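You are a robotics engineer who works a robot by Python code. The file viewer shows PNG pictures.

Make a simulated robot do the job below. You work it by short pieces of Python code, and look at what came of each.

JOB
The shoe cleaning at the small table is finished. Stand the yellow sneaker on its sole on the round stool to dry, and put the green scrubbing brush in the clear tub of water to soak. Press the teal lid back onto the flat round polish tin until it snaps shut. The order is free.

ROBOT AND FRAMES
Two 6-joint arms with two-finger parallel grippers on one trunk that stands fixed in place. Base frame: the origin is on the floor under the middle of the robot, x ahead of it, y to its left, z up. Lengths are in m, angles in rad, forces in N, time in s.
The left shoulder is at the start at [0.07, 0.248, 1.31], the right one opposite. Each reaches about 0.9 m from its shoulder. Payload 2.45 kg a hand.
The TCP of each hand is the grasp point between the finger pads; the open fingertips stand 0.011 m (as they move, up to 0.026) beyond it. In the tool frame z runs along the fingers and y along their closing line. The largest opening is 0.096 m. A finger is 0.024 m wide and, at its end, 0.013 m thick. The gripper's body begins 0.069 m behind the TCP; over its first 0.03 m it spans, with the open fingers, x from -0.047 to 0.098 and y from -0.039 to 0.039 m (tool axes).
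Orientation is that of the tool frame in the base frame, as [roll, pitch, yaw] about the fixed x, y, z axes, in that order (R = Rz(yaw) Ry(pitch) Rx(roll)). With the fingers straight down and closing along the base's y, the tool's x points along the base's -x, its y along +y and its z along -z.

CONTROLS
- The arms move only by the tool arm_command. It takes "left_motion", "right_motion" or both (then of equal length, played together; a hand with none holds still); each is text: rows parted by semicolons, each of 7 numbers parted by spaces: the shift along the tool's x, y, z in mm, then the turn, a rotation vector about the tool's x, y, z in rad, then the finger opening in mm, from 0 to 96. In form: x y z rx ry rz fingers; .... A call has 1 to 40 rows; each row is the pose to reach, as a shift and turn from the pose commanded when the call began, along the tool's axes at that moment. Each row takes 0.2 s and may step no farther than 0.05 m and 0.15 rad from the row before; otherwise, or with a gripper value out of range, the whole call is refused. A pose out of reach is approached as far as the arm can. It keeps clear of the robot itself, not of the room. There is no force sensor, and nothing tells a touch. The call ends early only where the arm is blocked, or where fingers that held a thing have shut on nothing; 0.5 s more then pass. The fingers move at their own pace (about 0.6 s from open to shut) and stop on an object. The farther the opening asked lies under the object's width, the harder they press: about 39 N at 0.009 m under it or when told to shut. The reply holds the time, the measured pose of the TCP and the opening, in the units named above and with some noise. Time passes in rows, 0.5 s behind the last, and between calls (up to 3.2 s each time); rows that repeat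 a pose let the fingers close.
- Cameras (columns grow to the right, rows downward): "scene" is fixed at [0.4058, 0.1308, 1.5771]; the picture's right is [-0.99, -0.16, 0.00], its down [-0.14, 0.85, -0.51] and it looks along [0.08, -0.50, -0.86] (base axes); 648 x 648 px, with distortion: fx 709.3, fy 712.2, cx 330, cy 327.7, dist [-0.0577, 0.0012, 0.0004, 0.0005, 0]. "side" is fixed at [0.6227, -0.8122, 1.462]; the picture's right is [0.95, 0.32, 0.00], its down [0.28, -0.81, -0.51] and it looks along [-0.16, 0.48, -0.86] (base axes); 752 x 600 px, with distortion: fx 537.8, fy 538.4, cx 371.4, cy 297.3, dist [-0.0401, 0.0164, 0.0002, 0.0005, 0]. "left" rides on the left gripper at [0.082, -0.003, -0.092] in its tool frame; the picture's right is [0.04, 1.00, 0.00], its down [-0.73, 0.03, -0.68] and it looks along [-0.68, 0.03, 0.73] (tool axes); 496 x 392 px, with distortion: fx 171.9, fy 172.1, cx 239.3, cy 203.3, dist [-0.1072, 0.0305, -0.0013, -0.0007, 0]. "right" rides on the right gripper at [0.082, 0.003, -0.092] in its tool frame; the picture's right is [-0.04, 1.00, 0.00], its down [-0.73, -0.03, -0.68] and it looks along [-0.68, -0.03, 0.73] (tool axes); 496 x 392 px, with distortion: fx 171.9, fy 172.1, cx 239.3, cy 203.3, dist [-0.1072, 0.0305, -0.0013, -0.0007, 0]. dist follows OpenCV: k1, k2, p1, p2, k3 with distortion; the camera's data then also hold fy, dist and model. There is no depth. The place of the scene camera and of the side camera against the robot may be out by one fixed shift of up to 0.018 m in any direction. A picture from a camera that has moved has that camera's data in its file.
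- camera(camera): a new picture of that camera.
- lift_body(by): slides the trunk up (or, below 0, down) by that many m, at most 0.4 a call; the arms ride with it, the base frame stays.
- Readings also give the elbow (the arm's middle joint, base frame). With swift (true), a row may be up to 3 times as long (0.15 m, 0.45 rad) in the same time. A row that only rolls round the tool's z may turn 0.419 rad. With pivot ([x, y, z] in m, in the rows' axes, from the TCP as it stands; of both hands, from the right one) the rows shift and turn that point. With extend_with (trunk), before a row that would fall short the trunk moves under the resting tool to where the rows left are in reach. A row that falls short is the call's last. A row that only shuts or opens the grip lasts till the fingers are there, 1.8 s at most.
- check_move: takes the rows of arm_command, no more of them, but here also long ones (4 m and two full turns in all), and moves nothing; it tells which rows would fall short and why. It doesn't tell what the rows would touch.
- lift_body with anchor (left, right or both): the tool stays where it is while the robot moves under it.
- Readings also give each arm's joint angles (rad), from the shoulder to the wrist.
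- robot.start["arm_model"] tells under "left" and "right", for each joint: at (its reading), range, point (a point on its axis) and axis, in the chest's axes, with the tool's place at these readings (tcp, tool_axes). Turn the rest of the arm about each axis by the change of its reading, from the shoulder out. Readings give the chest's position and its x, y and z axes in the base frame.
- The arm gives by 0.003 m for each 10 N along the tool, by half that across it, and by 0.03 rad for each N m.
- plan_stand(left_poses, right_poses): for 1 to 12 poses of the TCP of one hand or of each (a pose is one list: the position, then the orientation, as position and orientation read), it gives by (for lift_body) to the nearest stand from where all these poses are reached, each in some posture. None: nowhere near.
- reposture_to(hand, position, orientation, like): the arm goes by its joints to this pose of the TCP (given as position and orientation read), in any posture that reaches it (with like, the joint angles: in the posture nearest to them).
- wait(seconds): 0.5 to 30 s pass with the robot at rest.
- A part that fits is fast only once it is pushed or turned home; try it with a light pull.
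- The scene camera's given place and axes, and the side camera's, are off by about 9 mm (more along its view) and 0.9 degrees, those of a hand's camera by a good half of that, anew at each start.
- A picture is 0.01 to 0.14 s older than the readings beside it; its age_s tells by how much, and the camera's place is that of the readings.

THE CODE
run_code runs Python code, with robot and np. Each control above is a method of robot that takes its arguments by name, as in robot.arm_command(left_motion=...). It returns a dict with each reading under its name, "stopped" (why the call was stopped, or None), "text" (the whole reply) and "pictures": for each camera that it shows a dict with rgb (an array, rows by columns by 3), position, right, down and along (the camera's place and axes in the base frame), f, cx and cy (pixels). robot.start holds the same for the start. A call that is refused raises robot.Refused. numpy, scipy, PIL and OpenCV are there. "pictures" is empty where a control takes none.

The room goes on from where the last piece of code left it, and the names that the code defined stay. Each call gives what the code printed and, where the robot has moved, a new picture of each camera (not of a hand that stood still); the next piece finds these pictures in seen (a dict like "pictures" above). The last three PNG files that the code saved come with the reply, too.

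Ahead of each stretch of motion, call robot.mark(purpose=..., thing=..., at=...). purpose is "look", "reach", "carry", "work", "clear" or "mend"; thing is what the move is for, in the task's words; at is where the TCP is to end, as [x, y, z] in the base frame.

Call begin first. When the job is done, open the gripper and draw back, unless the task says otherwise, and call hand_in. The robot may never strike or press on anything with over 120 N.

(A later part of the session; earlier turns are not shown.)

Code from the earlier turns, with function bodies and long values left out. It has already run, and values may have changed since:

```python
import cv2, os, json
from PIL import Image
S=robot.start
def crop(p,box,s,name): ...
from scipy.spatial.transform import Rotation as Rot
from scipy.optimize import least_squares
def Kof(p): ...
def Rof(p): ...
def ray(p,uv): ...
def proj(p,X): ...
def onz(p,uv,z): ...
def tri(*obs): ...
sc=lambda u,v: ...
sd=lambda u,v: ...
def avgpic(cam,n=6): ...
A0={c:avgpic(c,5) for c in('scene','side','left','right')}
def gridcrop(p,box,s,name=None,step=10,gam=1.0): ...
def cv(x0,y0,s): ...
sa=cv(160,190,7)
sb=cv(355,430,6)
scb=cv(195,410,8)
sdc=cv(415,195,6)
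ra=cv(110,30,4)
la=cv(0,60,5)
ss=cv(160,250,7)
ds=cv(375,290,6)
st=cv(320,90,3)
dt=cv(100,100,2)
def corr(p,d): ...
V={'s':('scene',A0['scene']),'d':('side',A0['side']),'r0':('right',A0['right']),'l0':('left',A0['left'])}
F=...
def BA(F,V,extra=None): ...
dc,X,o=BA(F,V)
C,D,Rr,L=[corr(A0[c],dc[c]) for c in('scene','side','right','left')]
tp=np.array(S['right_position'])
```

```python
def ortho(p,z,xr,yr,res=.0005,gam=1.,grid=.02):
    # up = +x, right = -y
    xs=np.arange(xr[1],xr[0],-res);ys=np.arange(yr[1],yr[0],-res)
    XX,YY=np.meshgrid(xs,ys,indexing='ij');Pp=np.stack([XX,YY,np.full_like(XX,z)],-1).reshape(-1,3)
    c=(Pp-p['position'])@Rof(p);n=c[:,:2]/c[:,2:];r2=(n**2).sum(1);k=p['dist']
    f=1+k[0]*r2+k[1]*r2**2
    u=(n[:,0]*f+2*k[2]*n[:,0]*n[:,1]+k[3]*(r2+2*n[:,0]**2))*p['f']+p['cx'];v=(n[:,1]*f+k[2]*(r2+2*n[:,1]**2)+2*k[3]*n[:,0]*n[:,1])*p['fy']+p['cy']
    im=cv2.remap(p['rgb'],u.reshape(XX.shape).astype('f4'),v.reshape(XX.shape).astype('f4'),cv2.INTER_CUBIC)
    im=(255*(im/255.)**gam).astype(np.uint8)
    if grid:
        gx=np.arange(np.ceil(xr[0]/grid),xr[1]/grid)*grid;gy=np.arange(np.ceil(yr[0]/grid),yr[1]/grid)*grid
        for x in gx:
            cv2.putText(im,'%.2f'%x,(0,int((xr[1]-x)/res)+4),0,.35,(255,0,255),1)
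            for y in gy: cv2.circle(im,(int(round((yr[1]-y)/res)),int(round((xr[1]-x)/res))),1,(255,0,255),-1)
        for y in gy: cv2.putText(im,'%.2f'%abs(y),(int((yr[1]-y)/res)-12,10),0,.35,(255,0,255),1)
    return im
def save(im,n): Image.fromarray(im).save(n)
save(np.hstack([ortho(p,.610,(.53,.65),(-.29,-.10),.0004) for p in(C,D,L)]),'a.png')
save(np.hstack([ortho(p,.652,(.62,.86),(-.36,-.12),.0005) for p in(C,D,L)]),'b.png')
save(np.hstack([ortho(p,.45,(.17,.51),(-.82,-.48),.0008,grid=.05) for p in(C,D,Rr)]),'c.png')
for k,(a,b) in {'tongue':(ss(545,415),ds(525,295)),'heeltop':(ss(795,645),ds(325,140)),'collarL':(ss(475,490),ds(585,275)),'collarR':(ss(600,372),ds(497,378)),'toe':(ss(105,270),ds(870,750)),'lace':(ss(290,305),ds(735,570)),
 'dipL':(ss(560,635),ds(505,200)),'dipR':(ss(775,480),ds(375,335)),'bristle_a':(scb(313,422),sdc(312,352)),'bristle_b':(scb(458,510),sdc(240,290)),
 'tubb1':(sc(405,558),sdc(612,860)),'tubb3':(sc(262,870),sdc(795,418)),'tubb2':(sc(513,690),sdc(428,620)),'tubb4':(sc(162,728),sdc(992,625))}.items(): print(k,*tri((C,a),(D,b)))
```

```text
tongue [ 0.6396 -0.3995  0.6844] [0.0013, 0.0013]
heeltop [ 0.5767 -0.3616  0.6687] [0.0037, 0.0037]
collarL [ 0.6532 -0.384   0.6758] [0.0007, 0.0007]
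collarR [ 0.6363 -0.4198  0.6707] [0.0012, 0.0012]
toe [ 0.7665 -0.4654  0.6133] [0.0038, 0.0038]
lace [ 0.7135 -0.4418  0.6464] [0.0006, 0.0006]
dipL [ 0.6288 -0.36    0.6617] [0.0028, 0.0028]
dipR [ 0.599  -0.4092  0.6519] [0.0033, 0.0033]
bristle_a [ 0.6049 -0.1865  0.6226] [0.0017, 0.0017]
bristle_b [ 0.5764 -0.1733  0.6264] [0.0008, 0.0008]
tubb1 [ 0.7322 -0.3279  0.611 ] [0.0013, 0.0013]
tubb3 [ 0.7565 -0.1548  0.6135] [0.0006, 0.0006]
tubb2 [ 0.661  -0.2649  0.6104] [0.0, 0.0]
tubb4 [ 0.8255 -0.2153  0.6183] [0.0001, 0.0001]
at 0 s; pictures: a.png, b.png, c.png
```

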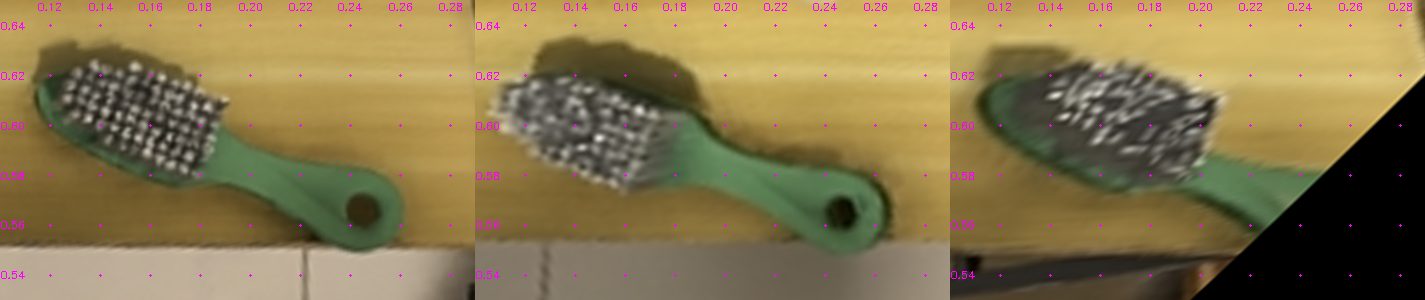

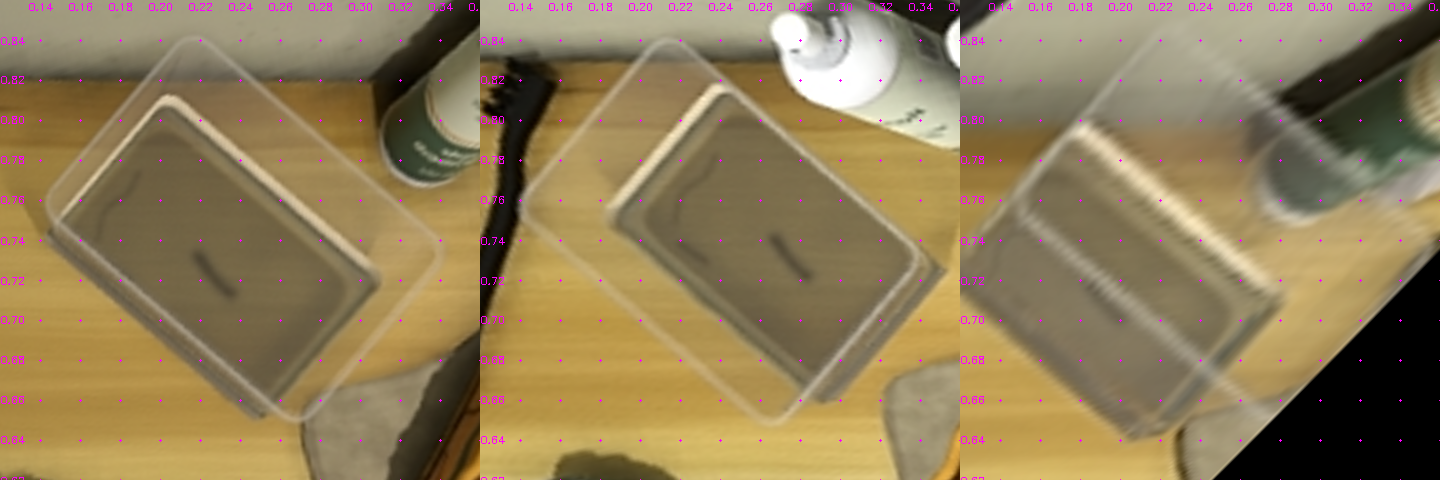

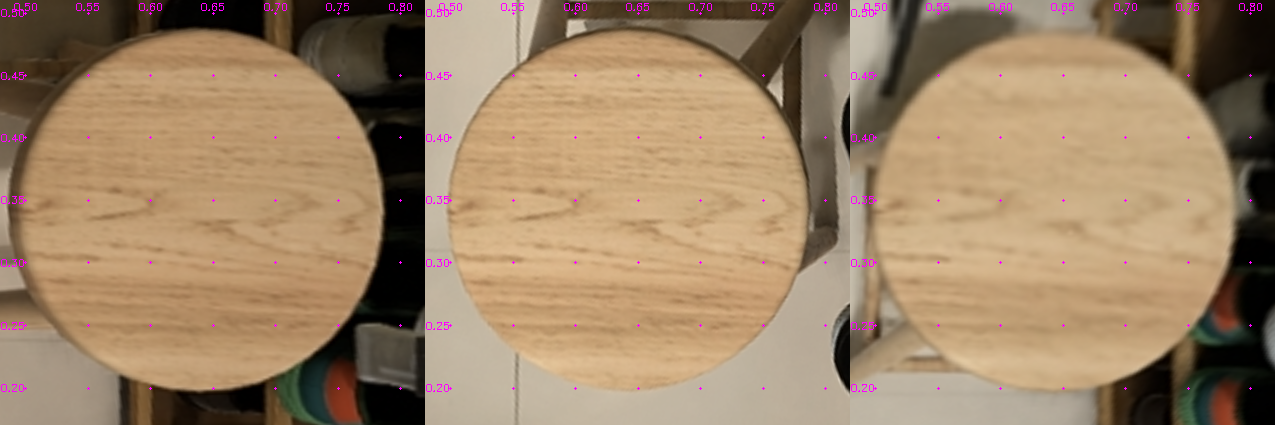

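```python
AM=S['arm_model']['right'];q0=np.array(AM['at']);RNG=np.array(AM['range']);PT=np.array(AM['point']);AX=np.array(AM['axis'])
J=[0,1,3,4,5,6]
def fk(q,cz):
    R=np.eye(3);t=np.zeros(3);pts=[]
    for i in J:
        pts.append(R@PT[i]+t)
        Ri=Rot.from_rotvec(AX[i]/np.linalg.norm(AX[i])*(q[i]-q0[i])).as_matrix()
        t=t+R@(PT[i]-Ri@PT[i]);R=R@Ri
    CA=np.array(S['chest axes']).T;cp=np.array([.0044,-.0024,cz])
    return CA@(R@AM['tcp']+t)+cp,CA@R@np.array(AM['tool_axes']).T,[CA@p+cp for p in pts]
def ik(p,R,cz,qi):
    def r(x):
        q=np.zeros(7);q[J]=x;a,b,_=fk(q,cz)
        return np.r_[a-p,.2*Rot.from_matrix(b@R.T).as_rotvec(),1e-4*(x-qi[J])]
    o=least_squares(r,qi[J]);q=np.zeros(7);q[J]=o.x
    return q,np.linalg.norm(o.fun[:6]),np.minimum(q-RNG[:,0],RNG[:,1]-q)[J].min()
def TR(yaw,tilt=0,side=0):
    # tool x points to heading yaw (deg); tilt>0 leans the fingers toward that heading; side leans them toward tool y
    a=np.radians(yaw);x=np.array([np.cos(a),np.sin(a),0]);z=np.array([0,0,-1.]);R=np.c_[x,np.cross(z,x),z]
    return R@Rot.from_rotvec([0,np.radians(tilt),0]).as_matrix()@Rot.from_rotvec([-np.radians(side),0,0]).as_matrix()
print(fk(q0,1.3099)[0],S['right_position'])
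def seq(lst,q):
    for n,p,R,cz in lst:
        q,e,m=ik(np.array(p),R,cz,q);pts=fk(q,cz)[2]
        print(n,np.round(q,2),'err %.4f margin %.2f'%(e,m),'elbow',np.round(pts[2],2),'wrist',np.round(pts[4],2))
    return q
cz=.91
q=seq([('mid',(.45,-.33,.83),TR(215),1.31),('overbrush',(.58,-.205,.73),TR(250.6),1.31),('low1',(.58,-.205,.73),TR(250.6),1.1),('low',(.58,-.205,.73),TR(250.6),cz),('brush',(.58,-.205,.63),TR(250.6),cz),
('overtub',(.741,-.259,.71),TR(257),cz),('tub',(.741,-.259,.635),TR(257),cz),('overshoe',(.625,-.39,.74),TR(330),cz),('shoe',(.625,-.39,.645),TR(330),cz),('m',(.45,-.5,.7),TR(310),cz),('stool',(.33,-.61,.495),TR(300),cz),('stool330',(.31,-.62,.495),TR(330),cz),('m',(.5,-.6,.7),TR(320,15),cz),('overlid',(.75,-.593,.68),TR(320,32),cz),('lid',(.75,-.593,.62),TR(320,32),cz),('tin',(.64,-.603,.635),TR(320,32),cz)],q0)
save(np.hstack([ortho(p,.66,(.53,.80),(-.52,-.30),.0005,gam=.8) for p in(C,D,Rr)]),'a.png')
save(np.hstack([ortho(p,.615,(.53,.80),(-.52,-.30),.0005,gam=.8) for p in(C,D,Rr)]),'b.png')
```

```text
[ 0.3048 -0.4484  0.9309] [0.3081, -0.4487, 0.9277]
mid [ 1.76  0.25  0.    1.81  0.69  0.07 -1.54] err 0.0000 margin 0.65 elbow [ 0.43 -0.34  1.35] wrist [ 0.45 -0.33  1.04]
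overbrush [ 1.39 -0.08  0.    1.   -0.04 -0.39 -1.12] err 0.0000 margin 0.32 elbow [ 0.43 -0.22  1.21] wrist [ 0.58 -0.2   0.94]
low1 [ 1.95 -0.11  0.    1.54  0.1  -0.41 -1.23] err 0.0000 margin 0.30 elbow [ 0.43 -0.21  1.21] wrist [ 0.58 -0.2   0.94]
low [ 2.36 -0.12  0.    1.66  0.13 -0.71 -1.25] err 0.0000 margin 0.29 elbow [ 0.35 -0.21  1.15] wrist [ 0.58 -0.2   0.94]
brush [ 2.16 -0.11  0.    1.64  0.13 -0.52 -1.25] err 0.0000 margin 0.29 elbow [ 0.4  -0.21  1.09] wrist [ 0.58 -0.2   0.84]
overtub [ 1.87  0.02  0.    0.65 -0.01 -1.22 -1.36] err 0.0000 margin 0.42 elbow [ 0.44 -0.25  0.99] wrist [ 0.74 -0.26  0.92]
tub [ 1.74  0.02  0.    0.6  -0.   -1.14 -1.36] err 0.0000 margin 0.42 elbow [ 0.45 -0.25  0.94] wrist [ 0.74 -0.26  0.84]
overshoe [ 2.27  0.3   0.    1.36 -0.25 -0.9  -2.7 ] err 0.0000 margin 0.30 elbow [ 0.36 -0.36  1.12] wrist [ 0.62 -0.39  0.95]
shoe [ 2.09  0.3   0.    1.35 -0.22 -0.73 -2.71] err 0.0000 margin 0.29 elbow [ 0.4  -0.36  1.06] wrist [ 0.62 -0.39  0.85]
m [ 2.65  0.96  0.    1.89 -1.14 -0.91 -1.94] err 0.0000 margin 0.32 elbow [ 0.2  -0.56  1.09] wrist [ 0.45 -0.5   0.91]
stool [ 2.47  1.57  0.    1.72 -1.68 -0.94 -1.91] err 0.0078 margin 0.49 elbow [ 0.09 -0.62  0.89] wrist [ 0.34 -0.61  0.7 ]
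stool330 [ 2.45  1.57  0.    1.69 -1.66 -0.95 -2.47] err 0.0200 margin 0.52 elbow [ 0.09 -0.62  0.89] wrist [ 0.33 -0.62  0.69]
m [ 2.63  1.05  0.    1.7  -1.38 -0.83 -2.15] err 0.0000 margin 0.34 elbow [ 0.19 -0.57  1.06] wrist [ 0.46 -0.57  0.9 ]
overlid [ 1.87  0.46  0.    0.79 -0.49 -0.55 -2.57] err 0.0000 margin 0.43 elbow [ 0.4  -0.42  0.98] wrist [ 0.67 -0.52  0.86]
lid [ 1.73  0.45  0.    0.71 -0.42 -0.49 -2.59] err 0.0000 margin 0.41 elbow [ 0.41 -0.41  0.93] wrist [ 0.67 -0.52  0.8 ]
tin [ 2.1   0.65  0.    1.38 -1.46 -0.32 -1.77] err 0.0000 margin 0.87 elbow [ 0.34 -0.48  1.03] wrist [ 0.56 -0.53  0.81]
at 0 s; pictures: a.png, b.png
```

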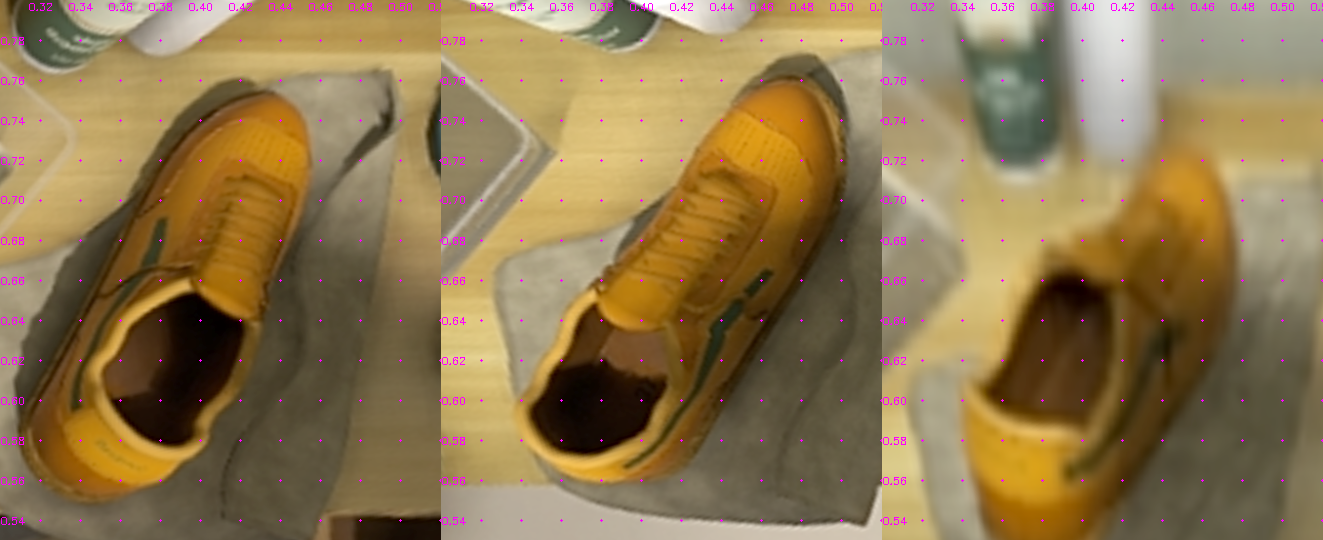

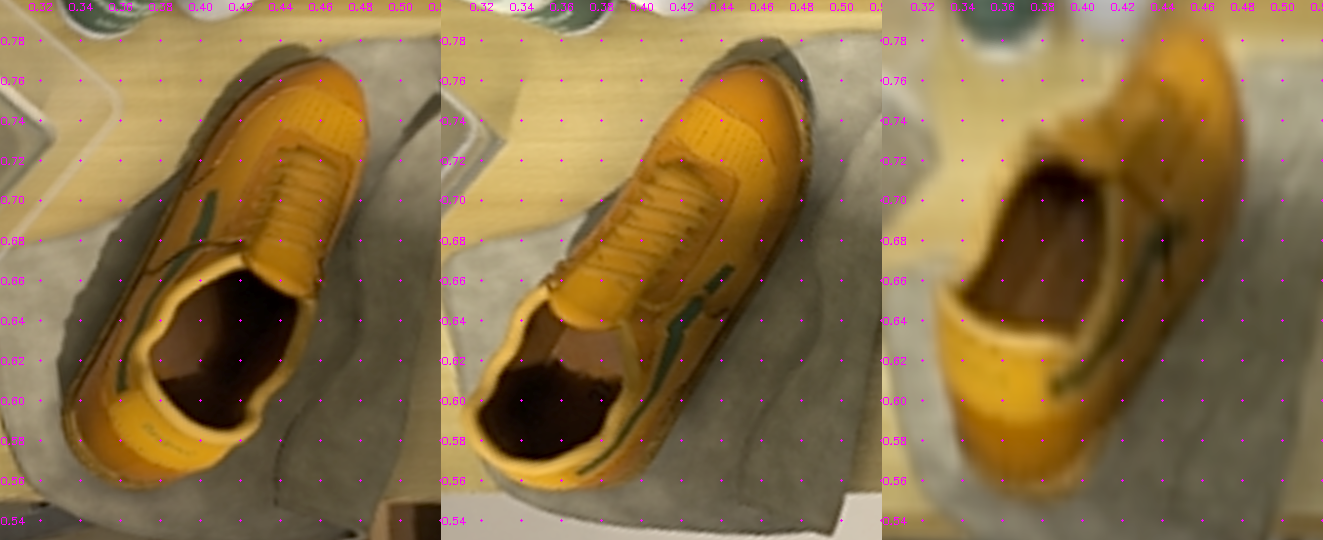

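```python
qb=np.array([2.16,-.11,0,1.64,.13,-.52,-1.25])
for cz in(.94,.97,1.0):
    print(cz)
    seq([('brush',(.58,-.205,.63),TR(250.6),cz),('overtub',(.741,-.259,.70),TR(257),cz),('tub',(.741,-.259,.635),TR(257),cz),('tub8',(.741,-.259,.635),TR(257,0,-8),cz),('shoe',(.63,-.395,.645),TR(332),cz),('m',(.47,-.5,.69),TR(305),cz),('overstool',(.345,-.61,.56),TR(275),cz),('stool',(.345,-.61,.495),TR(275),cz),('overstool',(.36,-.61,.59),TR(275),cz),('m',(.5,-.6,.7),TR(310,15),cz),('overlid',(.75,-.593,.68),TR(325,32),cz),('lid',(.75,-.593,.62),TR(325,32),cz),('tin',(.64,-.603,.635),TR(325,32),cz)],qb)
print(TR(257,0,-8))
```

```text
0.94
brush [ 2.09 -0.11  0.    1.61  0.12 -0.48 -1.24] err 0.0000 margin 0.29 elbow [ 0.41 -0.21  1.1 ] wrist [ 0.58 -0.2   0.84]
overtub [ 1.81  0.02  0.    0.64 -0.   -1.17 -1.36] err 0.0000 margin 0.42 elbow [ 0.44 -0.25  1.  ] wrist [ 0.74 -0.26  0.91]
tub [ 1.67  0.02  0.    0.55 -0.   -1.12 -1.36] err 0.0000 margin 0.42 elbow [ 0.45 -0.25  0.95] wrist [ 0.74 -0.26  0.84]
tub8 [ 1.8   0.01  0.    0.86 -0.04 -0.81 -1.32] err 0.0000 margin 0.41 elbow [ 0.44 -0.25  1.  ] wrist [ 0.71 -0.25  0.84]
shoe [ 2.02  0.3   0.    1.3  -0.2  -0.71 -2.78] err 0.0000 margin 0.23 elbow [ 0.41 -0.36  1.07] wrist [ 0.63 -0.39  0.85]
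m [ 2.47  0.86  0.    1.82 -1.05 -0.76 -1.91] err 0.0000 margin 0.50 elbow [ 0.25 -0.53  1.11] wrist [ 0.47 -0.5   0.9 ]
overstool [ 2.59  1.57  0.    1.72 -1.66 -1.07 -1.49] err 0.0135 margin 0.37 elbow [ 0.1  -0.62  0.92] wrist [ 0.36 -0.61  0.76]
stool [ 2.09  1.25  0.    1.65 -1.39 -0.5  -1.49] err 0.0000 margin 0.86 elbow [ 0.19 -0.61  0.97] wrist [ 0.34 -0.61  0.7 ]
overstool [ 2.69  1.57  0.    1.72 -1.64 -1.18 -1.5 ] err 0.0144 margin 0.27 elbow [ 0.1  -0.62  0.93] wrist [ 0.38 -0.61  0.79]
m [ 2.51  1.    0.    1.69 -1.4  -0.76 -1.92] err 0.0000 margin 0.46 elbow [ 0.22 -0.56  1.09] wrist [ 0.47 -0.56  0.9 ]
overlid [ 1.82  0.47  0.    0.78 -0.38 -0.48 -2.73] err 0.0000 margin 0.27 elbow [ 0.4  -0.42  0.99] wrist [ 0.66 -0.53  0.86]
lid [ 1.66  0.46  0.    0.67 -0.27 -0.45 -2.78] err 0.0000 margin 0.22 elbow [ 0.41 -0.41  0.94] wrist [ 0.66 -0.53  0.8 ]
tin [ 2.03  0.66  0.    1.35 -1.51 -0.23 -1.78] err 0.0000 margin 0.94 elbow [ 0.35 -0.48  1.04] wrist [ 0.55 -0.54  0.81]
0.97
brush [ 2.02 -0.11  0.    1.58  0.11 -0.44 -1.24] err 0.0000 margin 0.29 elbow [ 0.42 -0.21  1.11] wrist [ 0.58 -0.2   0.84]
overtub [ 1.75  0.02  0.    0.61 -0.   -1.14 -1.36] err 0.0000 margin 0.42 elbow [ 0.45 -0.25  1.01] wrist [ 0.74 -0.26  0.91]
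tub [ 1.59  0.02  0.    0.46 -0.   -1.13 -1.36] err 0.0000 margin 0.42 elbow [ 0.45 -0.25  0.95] wrist [ 0.74 -0.26  0.84]
tub8 [ 1.74  0.01  0.    0.81 -0.04 -0.79 -1.32] err 0.0000 margin 0.41 elbow [ 0.45 -0.25  1.  ] wrist [ 0.71 -0.25  0.84]
shoe [ 1.95  0.3   0.    1.27 -0.18 -0.67 -2.79] err 0.0000 margin 0.21 elbow [ 0.41 -0.36  1.08] wrist [ 0.63 -0.39  0.85]
m [ 2.38  0.85  0.    1.8  -1.05 -0.68 -1.91] err 0.0000 margin 0.58 elbow [ 0.26 -0.53  1.13] wrist [ 0.47 -0.5   0.9 ]
overstool [ 2.51  1.57  0.    1.72 -1.68 -0.95 -1.48] err 0.0009 margin 0.46 elbow [ 0.09 -0.62  0.95] wrist [ 0.35 -0.61  0.77]
stool [ 1.9   1.12  0.    1.59 -1.17 -0.32 -1.61] err 0.0000 margin 0.92 elbow [ 0.23 -0.59  0.99] wrist [ 0.34 -0.61  0.7 ]
overstool [ 2.61  1.57  0.    1.72 -1.66 -1.06 -1.49] err 0.0040 margin 0.36 elbow [ 0.1  -0.62  0.95] wrist [ 0.37 -0.61  0.8 ]
m [ 2.42  0.98  0.    1.68 -1.42 -0.68 -1.88] err 0.0000 margin 0.55 elbow [ 0.23 -0.56  1.11] wrist [ 0.47 -0.56  0.9 ]
overlid [ 1.75  0.46  0.    0.73 -0.34 -0.46 -2.75] err 0.0000 margin 0.25 elbow [ 0.41 -0.42  1.  ] wrist [ 0.66 -0.53  0.86]
lid [ 1.57  0.44  0.    0.57 -0.2  -0.45 -2.82] err 0.0000 margin 0.18 elbow [ 0.41 -0.41  0.94] wrist [ 0.66 -0.53  0.8 ]
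tin [ 1.94  0.64  0.    1.31 -1.6  -0.19 -1.66] err 0.0000 margin 1.02 elbow [ 0.36 -0.47  1.05] wrist [ 0.55 -0.54  0.81]
1.0
brush [ 1.95 -0.11  0.    1.54  0.1  -0.41 -1.23] err 0.0000 margin 0.30 elbow [ 0.43 -0.21  1.11] wrist [ 0.58 -0.2   0.84]
overtub [ 1.69  0.02  0.    0.56 -0.   -1.13 -1.36] err 0.0000 margin 0.42 elbow [ 0.45 -0.25  1.01] wrist [ 0.74 -0.26  0.91]
tub [ 1.45  0.01  0.    0.24  0.   -1.21 -1.36] err 0.0000 margin 0.20 elbow [ 0.44 -0.25  0.92] wrist [ 0.74 -0.26  0.84]
tub8 [ 1.66  0.01  0.    0.75 -0.04 -0.78 -1.32] err 0.0000 margin 0.41 elbow [ 0.45 -0.25  1.  ] wrist [ 0.71 -0.25  0.84]
shoe [ 1.88  0.29  0.    1.23 -0.15 -0.64 -2.81] err 0.0000 margin 0.19 elbow [ 0.42 -0.36  1.08] wrist [ 0.63 -0.39  0.85]
m [ 2.29  0.82  0.    1.78 -1.04 -0.6  -1.91] err 0.0000 margin 0.68 elbow [ 0.28 -0.52  1.15] wrist [ 0.47 -0.5   0.9 ]
overstool [ 2.13  1.28  0.    1.66 -1.43 -0.54 -1.48] err 0.0000 margin 0.84 elbow [ 0.18 -0.61  1.03] wrist [ 0.34 -0.61  0.77]
stool [ 1.74  1.02  0.    1.52 -0.79 -0.2  -1.9 ] err 0.0000 margin 1.00 elbow [ 0.27 -0.57  1.  ] wrist [ 0.34 -0.61  0.7 ]
overstool [ 2.28  1.34  0.    1.68 -1.47 -0.69 -1.49] err 0.0000 margin 0.68 elbow [ 0.16 -0.61  1.03] wrist [ 0.36 -0.61  0.8 ]
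m [ 2.32  0.95  0.    1.66 -1.43 -0.59 -1.85] err 0.0000 margin 0.64 elbow [ 0.25 -0.56  1.13] wrist [ 0.47 -0.56  0.9 ]
overlid [ 1.66  0.46  0.    0.67 -0.27 -0.45 -2.78] err 0.0000 margin 0.22 elbow [ 0.41 -0.41  1.  ] wrist [ 0.66 -0.53  0.86]
lid [ 1.44  0.43  0.    0.41 -0.11 -0.5  -2.86] err 0.0000 margin 0.14 elbow [ 0.4  -0.41  0.93] wrist [ 0.66 -0.53  0.8 ]
tin [ 1.86  0.62  0.    1.26 -1.7  -0.15 -1.52] err 0.0000 margin 1.02 elbow [ 0.37 -0.47  1.06] wrist [ 0.55 -0.54  0.81]
[[-0.225  -0.9649  0.1356]
 [-0.9744  0.2228 -0.0313]
 [ 0.     -0.1392 -0.9903]]
at 0 s; pictures: none, as the robot has not moved
```

```python
from scipy.spatial.transform import Slerp
def pose(r): return np.array(r['right_position']),Rot.from_euler('xyz',r['right_orientation']).as_matrix()
cmd={'p':pose(S)[0],'R':TR(180),'w':96.}
def plan(wps,v=.035,w=.11,blend=.04,nmin=2):
    # waypoints (p,R,width) -> eased rows with rounded corners
    Ps=[cmd['p']]+[np.array(a[0],float) for a in wps];Rs=[cmd['R']]+[a[1] for a in wps];Ws=[cmd['w']]+[a[2] for a in wps]
    c=[max(np.linalg.norm(Ps[i+1]-Ps[i])/v,Rot.from_matrix(Rs[i].T@Rs[i+1]).magnitude()/w,1e-3) for i in range(len(wps))]
    s=np.r_[0,np.cumsum(c)];T=s[-1];sl=Slerp(s,Rot.from_matrix(Rs));Ps=np.array(Ps)
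    n=max(nmin,int(np.ceil(T+2))) if T>.5 else nmin
    sp=np.minimum(1,np.minimum(np.arange(n)+.7,n-np.arange(n)-.3)/2.5);ts=np.minimum(np.cumsum(sp)/sp.sum()*T,T)
    lin=lambda t:np.array([np.interp(t,s,Ps[:,k]) for k in range(3)])
    out=[]
    for t in ts:
        h=min(blend/v,t,T-t);p=np.mean([lin(t+e) for e in np.linspace(-h,h,21)],0)
        out.append((p,sl(t).as_matrix(),float(np.interp(t,s,Ws))))
    return out
def rows(pl):
    return '; '.join('%.2f %.2f %.2f %.5f %.5f %.5f %.1f'%(*(cmd['R'].T@(p-cmd['p'])*1000),*Rot.from_matrix(cmd['R'].T@R).as_rotvec(),w) for p,R,w in pl)
def rep(r):
    global last
    last=r;p,R=pose(r)
    print('t',r['clock'],'stop',r['stopped'],'p',p,'dp mm',np.round((p-cmd['p'])*1000,1),'dR',np.round(Rot.from_matrix(R@cmd['R'].T).as_rotvec(),4),'w',r['right_width'],'q',r['right_joint angles'],'chest',r['chest position'])
def run(pl):
    r=robot.arm_command(right_motion=rows(pl))
    cmd['p'],cmd['R'],cmd['w']=np.array(pl[-1][0]),pl[-1][1],pl[-1][2]
    rep(r)
    if r['stopped']: print(r['text']);raise RuntimeError('stopped')
    return r
def sim(pl,cz=None):
    q=np.array(last['right_joint angles']);cz=cz or last['chest position'][2]
    for p,R,w in pl:
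        q2,e,m=ik(p,R,cz,q);print(np.round(p,3),np.round(q2[J],2),'e%.4f m%.2f dq%.2f'%(e,m,abs(q2-q).max()));q=q2
last=S
pl=plan([((.580,-.205,.715),TR(250.6),52)])
print(robot.check_move(right_motion=rows(pl))['text'])
robot.mark(purpose='reach',thing='green scrubbing brush',at=[.580,-.205,.629])
r=run(pl);print(r['text'],r['pictures'].keys())
r=robot.lift_body(by=-.38,anchor='right');rep(r);print(r['text'])
```

```text
right hand would fall short: row 10, 11, 12, 13, 14, 15 (row 10: the arm can't take that pose from this posture; short by 0.03 m and 0.087 rad; another posture of the arm reaches the last pose; with extend_with the robot looks for a place from which the rows are in reach)
t 2.6 stop None p [ 0.4763 -0.2952  0.7964] dp mm [-103.7  -90.2   81.4] dR [ 0.0067  0.0012 -0.4596] w 0.0653 q [1.674, 0.129, 0.0, 1.682, 0.452, 0.014, -1.351] chest [0.0061, -0.0012, 1.31]
clock: 2.6
left_position: [0.5634, 0.2479, 0.8949]
left_orientation: [3.14, 0.001, -3.141]
left_width: 0.0958
left_joint angles: [1.874, 0.0, 0.0, 1.576, -0.003, -0.293, 0.003]
left_elbow: [0.438, 0.2474, 1.3912]
right_position: [0.4763, -0.2952, 0.7964]
right_orientation: [3.137, 0.005, -2.369]
right_width: 0.0653
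right_joint angles: [1.674, 0.129, 0.0, 1.682, 0.452, 0.014, -1.351]
right_elbow: [0.4466, -0.2969, 1.3169]
right hand out of reach, approached as far as the arm can: row 10 (row 10: the arm can't take that pose from this posture; short by 0.028 m and 0.087 rad)
right joints allow a turn about the tool's z of: [6.283, -2.269]
trunk travel left (down, up): [-0.794, 0.046]
chest position: [0.0061, -0.0012, 1.31]
chest axes: [[1.0, 0.0, -0.0045], [0.0, 1.0, 0.0003], [0.0045, -0.0003, 1.0]] dict_keys([])
t 3.6 stop None p [ 0.4763 -0.2946  0.7959] dp mm [-103.7  -89.6   80.9] dR [ 0.007   0.0034 -0.4606] w 0.0653 q [1.676, 0.131, 0.0, 1.684, 0.456, 0.014, -1.358] chest [0.0064, -0.0009, 1.31]
clock: 3.6
left_position: [0.5644, 0.247, 0.8802]
left_orientation: [3.14, -0.001, -3.141]
left_width: 0.0958
left_joint angles: [1.836, 0.0, 0.0, 1.548, -0.003, -0.286, 0.003]
left_elbow: [0.4434, 0.2487, 1.3779]
right_position: [0.4763, -0.2946, 0.7959]
right_orientation: [3.135, 0.004, -2.37]
right_width: 0.0653
right_joint angles: [1.676, 0.131, 0.0, 1.684, 0.456, 0.014, -1.358]
right_elbow: [0.4464, -0.2982, 1.3182]
right hand out of reach, approached as far as the arm can: row 1
trunk travel left (down, up): [-0.779, 0.061]
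chest position: [0.0064, -0.0009, 1.31]
chest axes: [[1.0, 0.0, -0.0047], [0.0, 1.0, 0.0002], [0.0047, -0.0002, 1.0]]
at 4 s; pictures: scene, right, left, side
```

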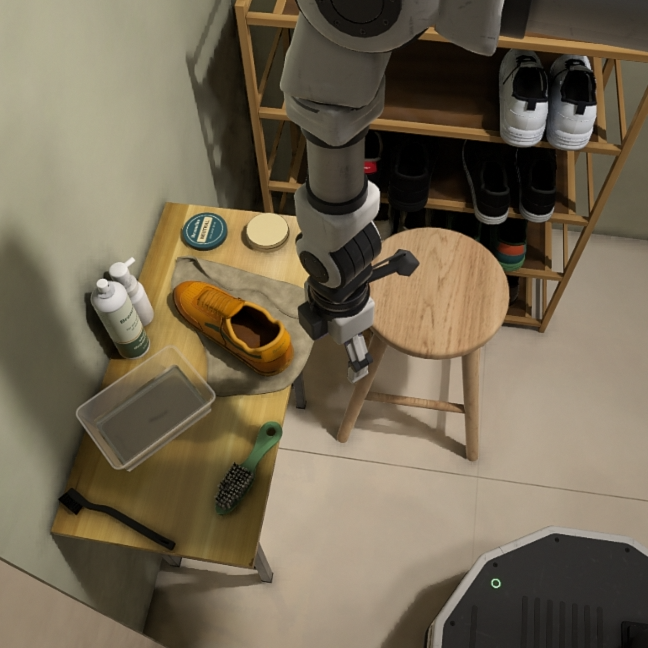

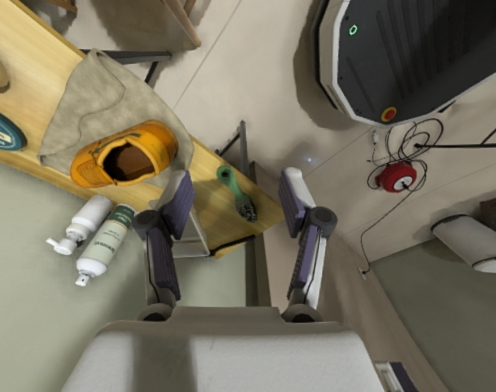

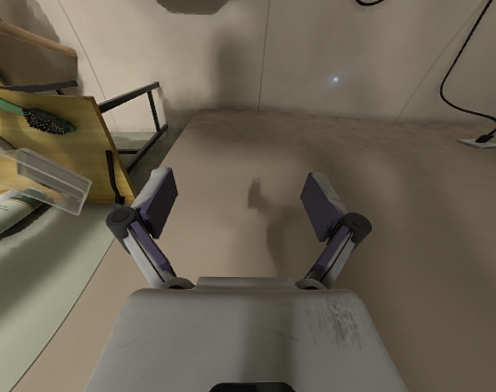

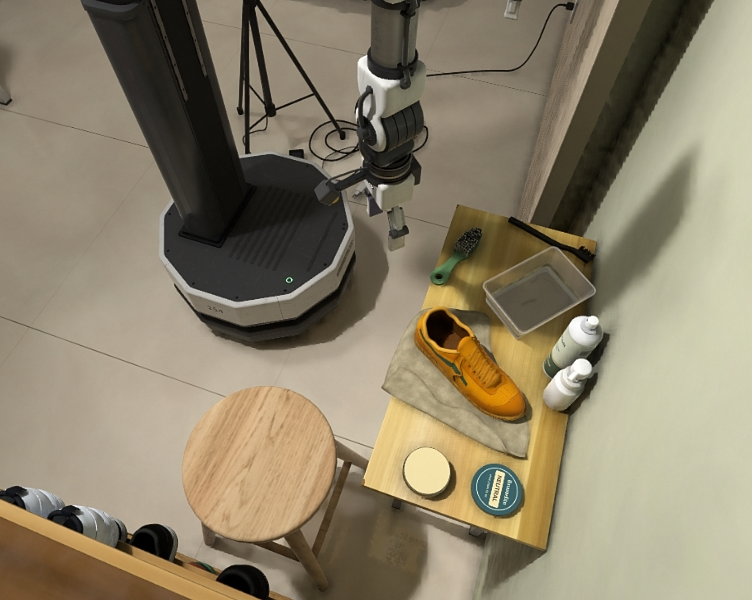

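```python
A1={c:avgpic(c,4) for c in('scene','side','right')};A1['pose']=pose(last)
Rb=TR(250.6)
robot.mark(purpose='reach',thing='green scrubbing brush',at=[.580,-.205,.715])
r=robot.reposture_to(hand='right',position=[.580,-.205,.715],orientation=list(Rot.from_matrix(Rb).as_euler('xyz')),like=[1.35,-.08,0,.95,-.04,-.41,-1.12])
cmd.update(p=np.array([.580,-.205,.715]),R=Rb,w=65.3);rep(r);print(r['text'])
if np.linalg.norm(pose(r)[0]-cmd['p'])<.01 and r['right_joint angles'][5]<0:
    r=robot.lift_body(by=-.365,anchor='right');rep(r);print(r['text'])
```

```text
t 5.8 stop None p [ 0.5797 -0.2054  0.7144] dp mm [-0.3 -0.4 -0.6] dR [-0.0005 -0.0015 -0.0026] w 0.0653 q [1.36, -0.075, 0.0, 0.974, -0.044, -0.38, -1.115] chest [0.0061, -0.0004, 1.3097]
clock: 5.8
left_position: [0.5641, 0.2474, 0.8803]
left_orientation: [-3.141, 0.001, -3.141]
left_width: 0.0958
left_joint angles: [1.838, 0.0, 0.0, 1.55, -0.003, -0.284, 0.003]
left_elbow: [0.4421, 0.2484, 1.3801]
right_position: [0.5797, -0.2054, 0.7144]
right_orientation: [-3.14, 0.0, -1.912]
right_width: 0.0653
right_joint angles: [1.36, -0.075, 0.0, 0.974, -0.044, -0.38, -1.115]
right_elbow: [0.431, -0.2183, 1.2015]
trunk travel left (down, up): [-0.794, 0.046]
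chest position: [0.0061, -0.0004, 1.3097]
chest axes: [[1.0, 0.0, -0.0048], [0.0, 1.0, -0.0002], [0.0048, 0.0002, 1.0]]
t 11.8 stop None p [ 0.5803 -0.2059  0.7161] dp mm [ 0.3 -0.9  1.1] dR [-0.0005 -0.0015 -0.0026] w 0.0653 q [2.276, -0.115, 0.0, 1.677, 0.131, -0.593, -1.25] chest [0.0048, 0.0005, 0.9463]
clock: 11.8
left_position: [0.5624, 0.2489, 0.5154]
left_orientation: [-3.141, 0.001, -3.141]
left_width: 0.0958
left_joint angles: [1.831, 0.0, 0.0, 1.541, -0.003, -0.286, 0.003]
left_elbow: [0.4417, 0.2491, 1.0105]
right_position: [0.5803, -0.2059, 0.7161]
right_orientation: [-3.14, 0.0, -1.912]
right_width: 0.0653
right_joint angles: [2.276, -0.115, 0.0, 1.677, 0.131, -0.593, -1.25]
right_elbow: [0.3722, -0.2068, 1.165]
trunk travel left (down, up): [-0.429, 0.411]
chest position: [0.0048, 0.0005, 0.9463]
chest axes: [[1.0, 0.0, -0.0045], [0.0, 1.0, -0.0002], [0.0045, 0.0002, 1.0]]
at 12 s; pictures: scene, right, left, side
```

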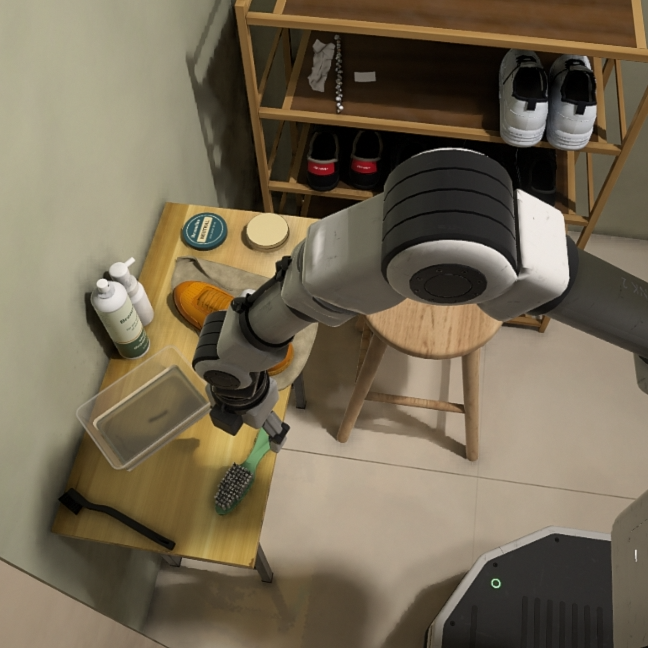

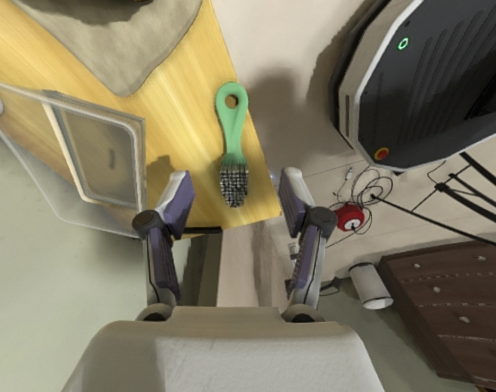

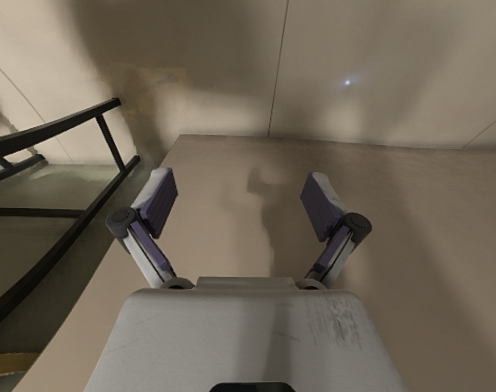

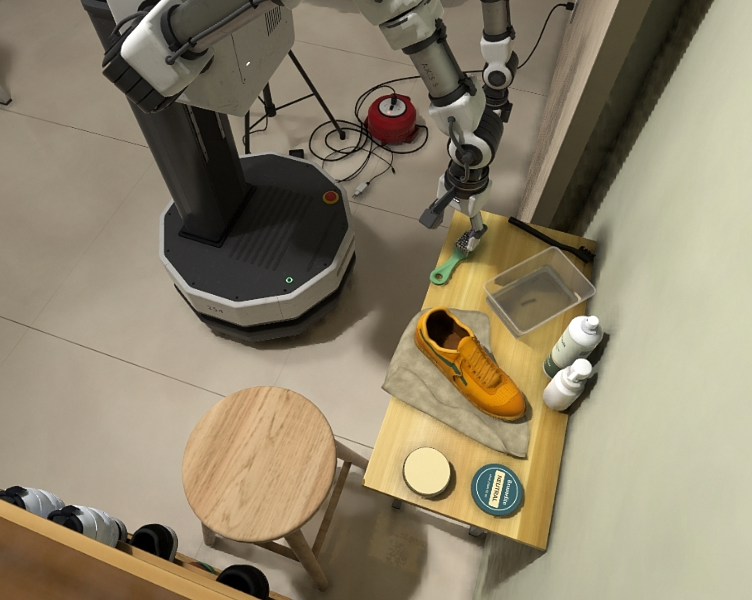

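```python
A2={c:avgpic(c,5) for c in('scene','side','right')};A2['pose']=pose(last)
gridcrop(A2['right'],(0,20,420,260),3,'a.png',step=20)
gridcrop(A1['right'],(0,10,420,300),3,'b.png',step=20)
gridcrop(A2['right'],(150,70,330,250),6,'c.png',step=10)
for A in(A1,A2):
    p=corr(A['right'],dc['right'])
    print({n:np.round(proj(p,X[n])[0],1) for n in('T3','hole','led','mark1','mark2','blk','can')})
    print(A['pose'][1].T@(A['right']['position']-A['pose'][0]))
```

```text
{'T3': array([291.4, 214.7]), 'hole': array([227.3, 174.7]), 'led': array([354.8,  30.9]), 'mark1': array([182.1, 214.4]), 'mark2': array([184.3, 222.1]), 'blk': array([256. , 236.1]), 'can': array([ 84.9, 281.7])}
[ 0.0822  0.0027 -0.0935]
{'T3': array([286.4, 214.5]), 'hole': array([238.7, 102.2]), 'led': array([406.9,  44.5]), 'mark1': array([119.9, 149.9]), 'mark2': array([118.7, 166.9]), 'blk': array([224.8, 229.3]), 'can': array([-86499.2,   -120.2])}
[ 0.0802  0.004  -0.0915]
at 12 s; pictures: a.png, b.png, c.png
```

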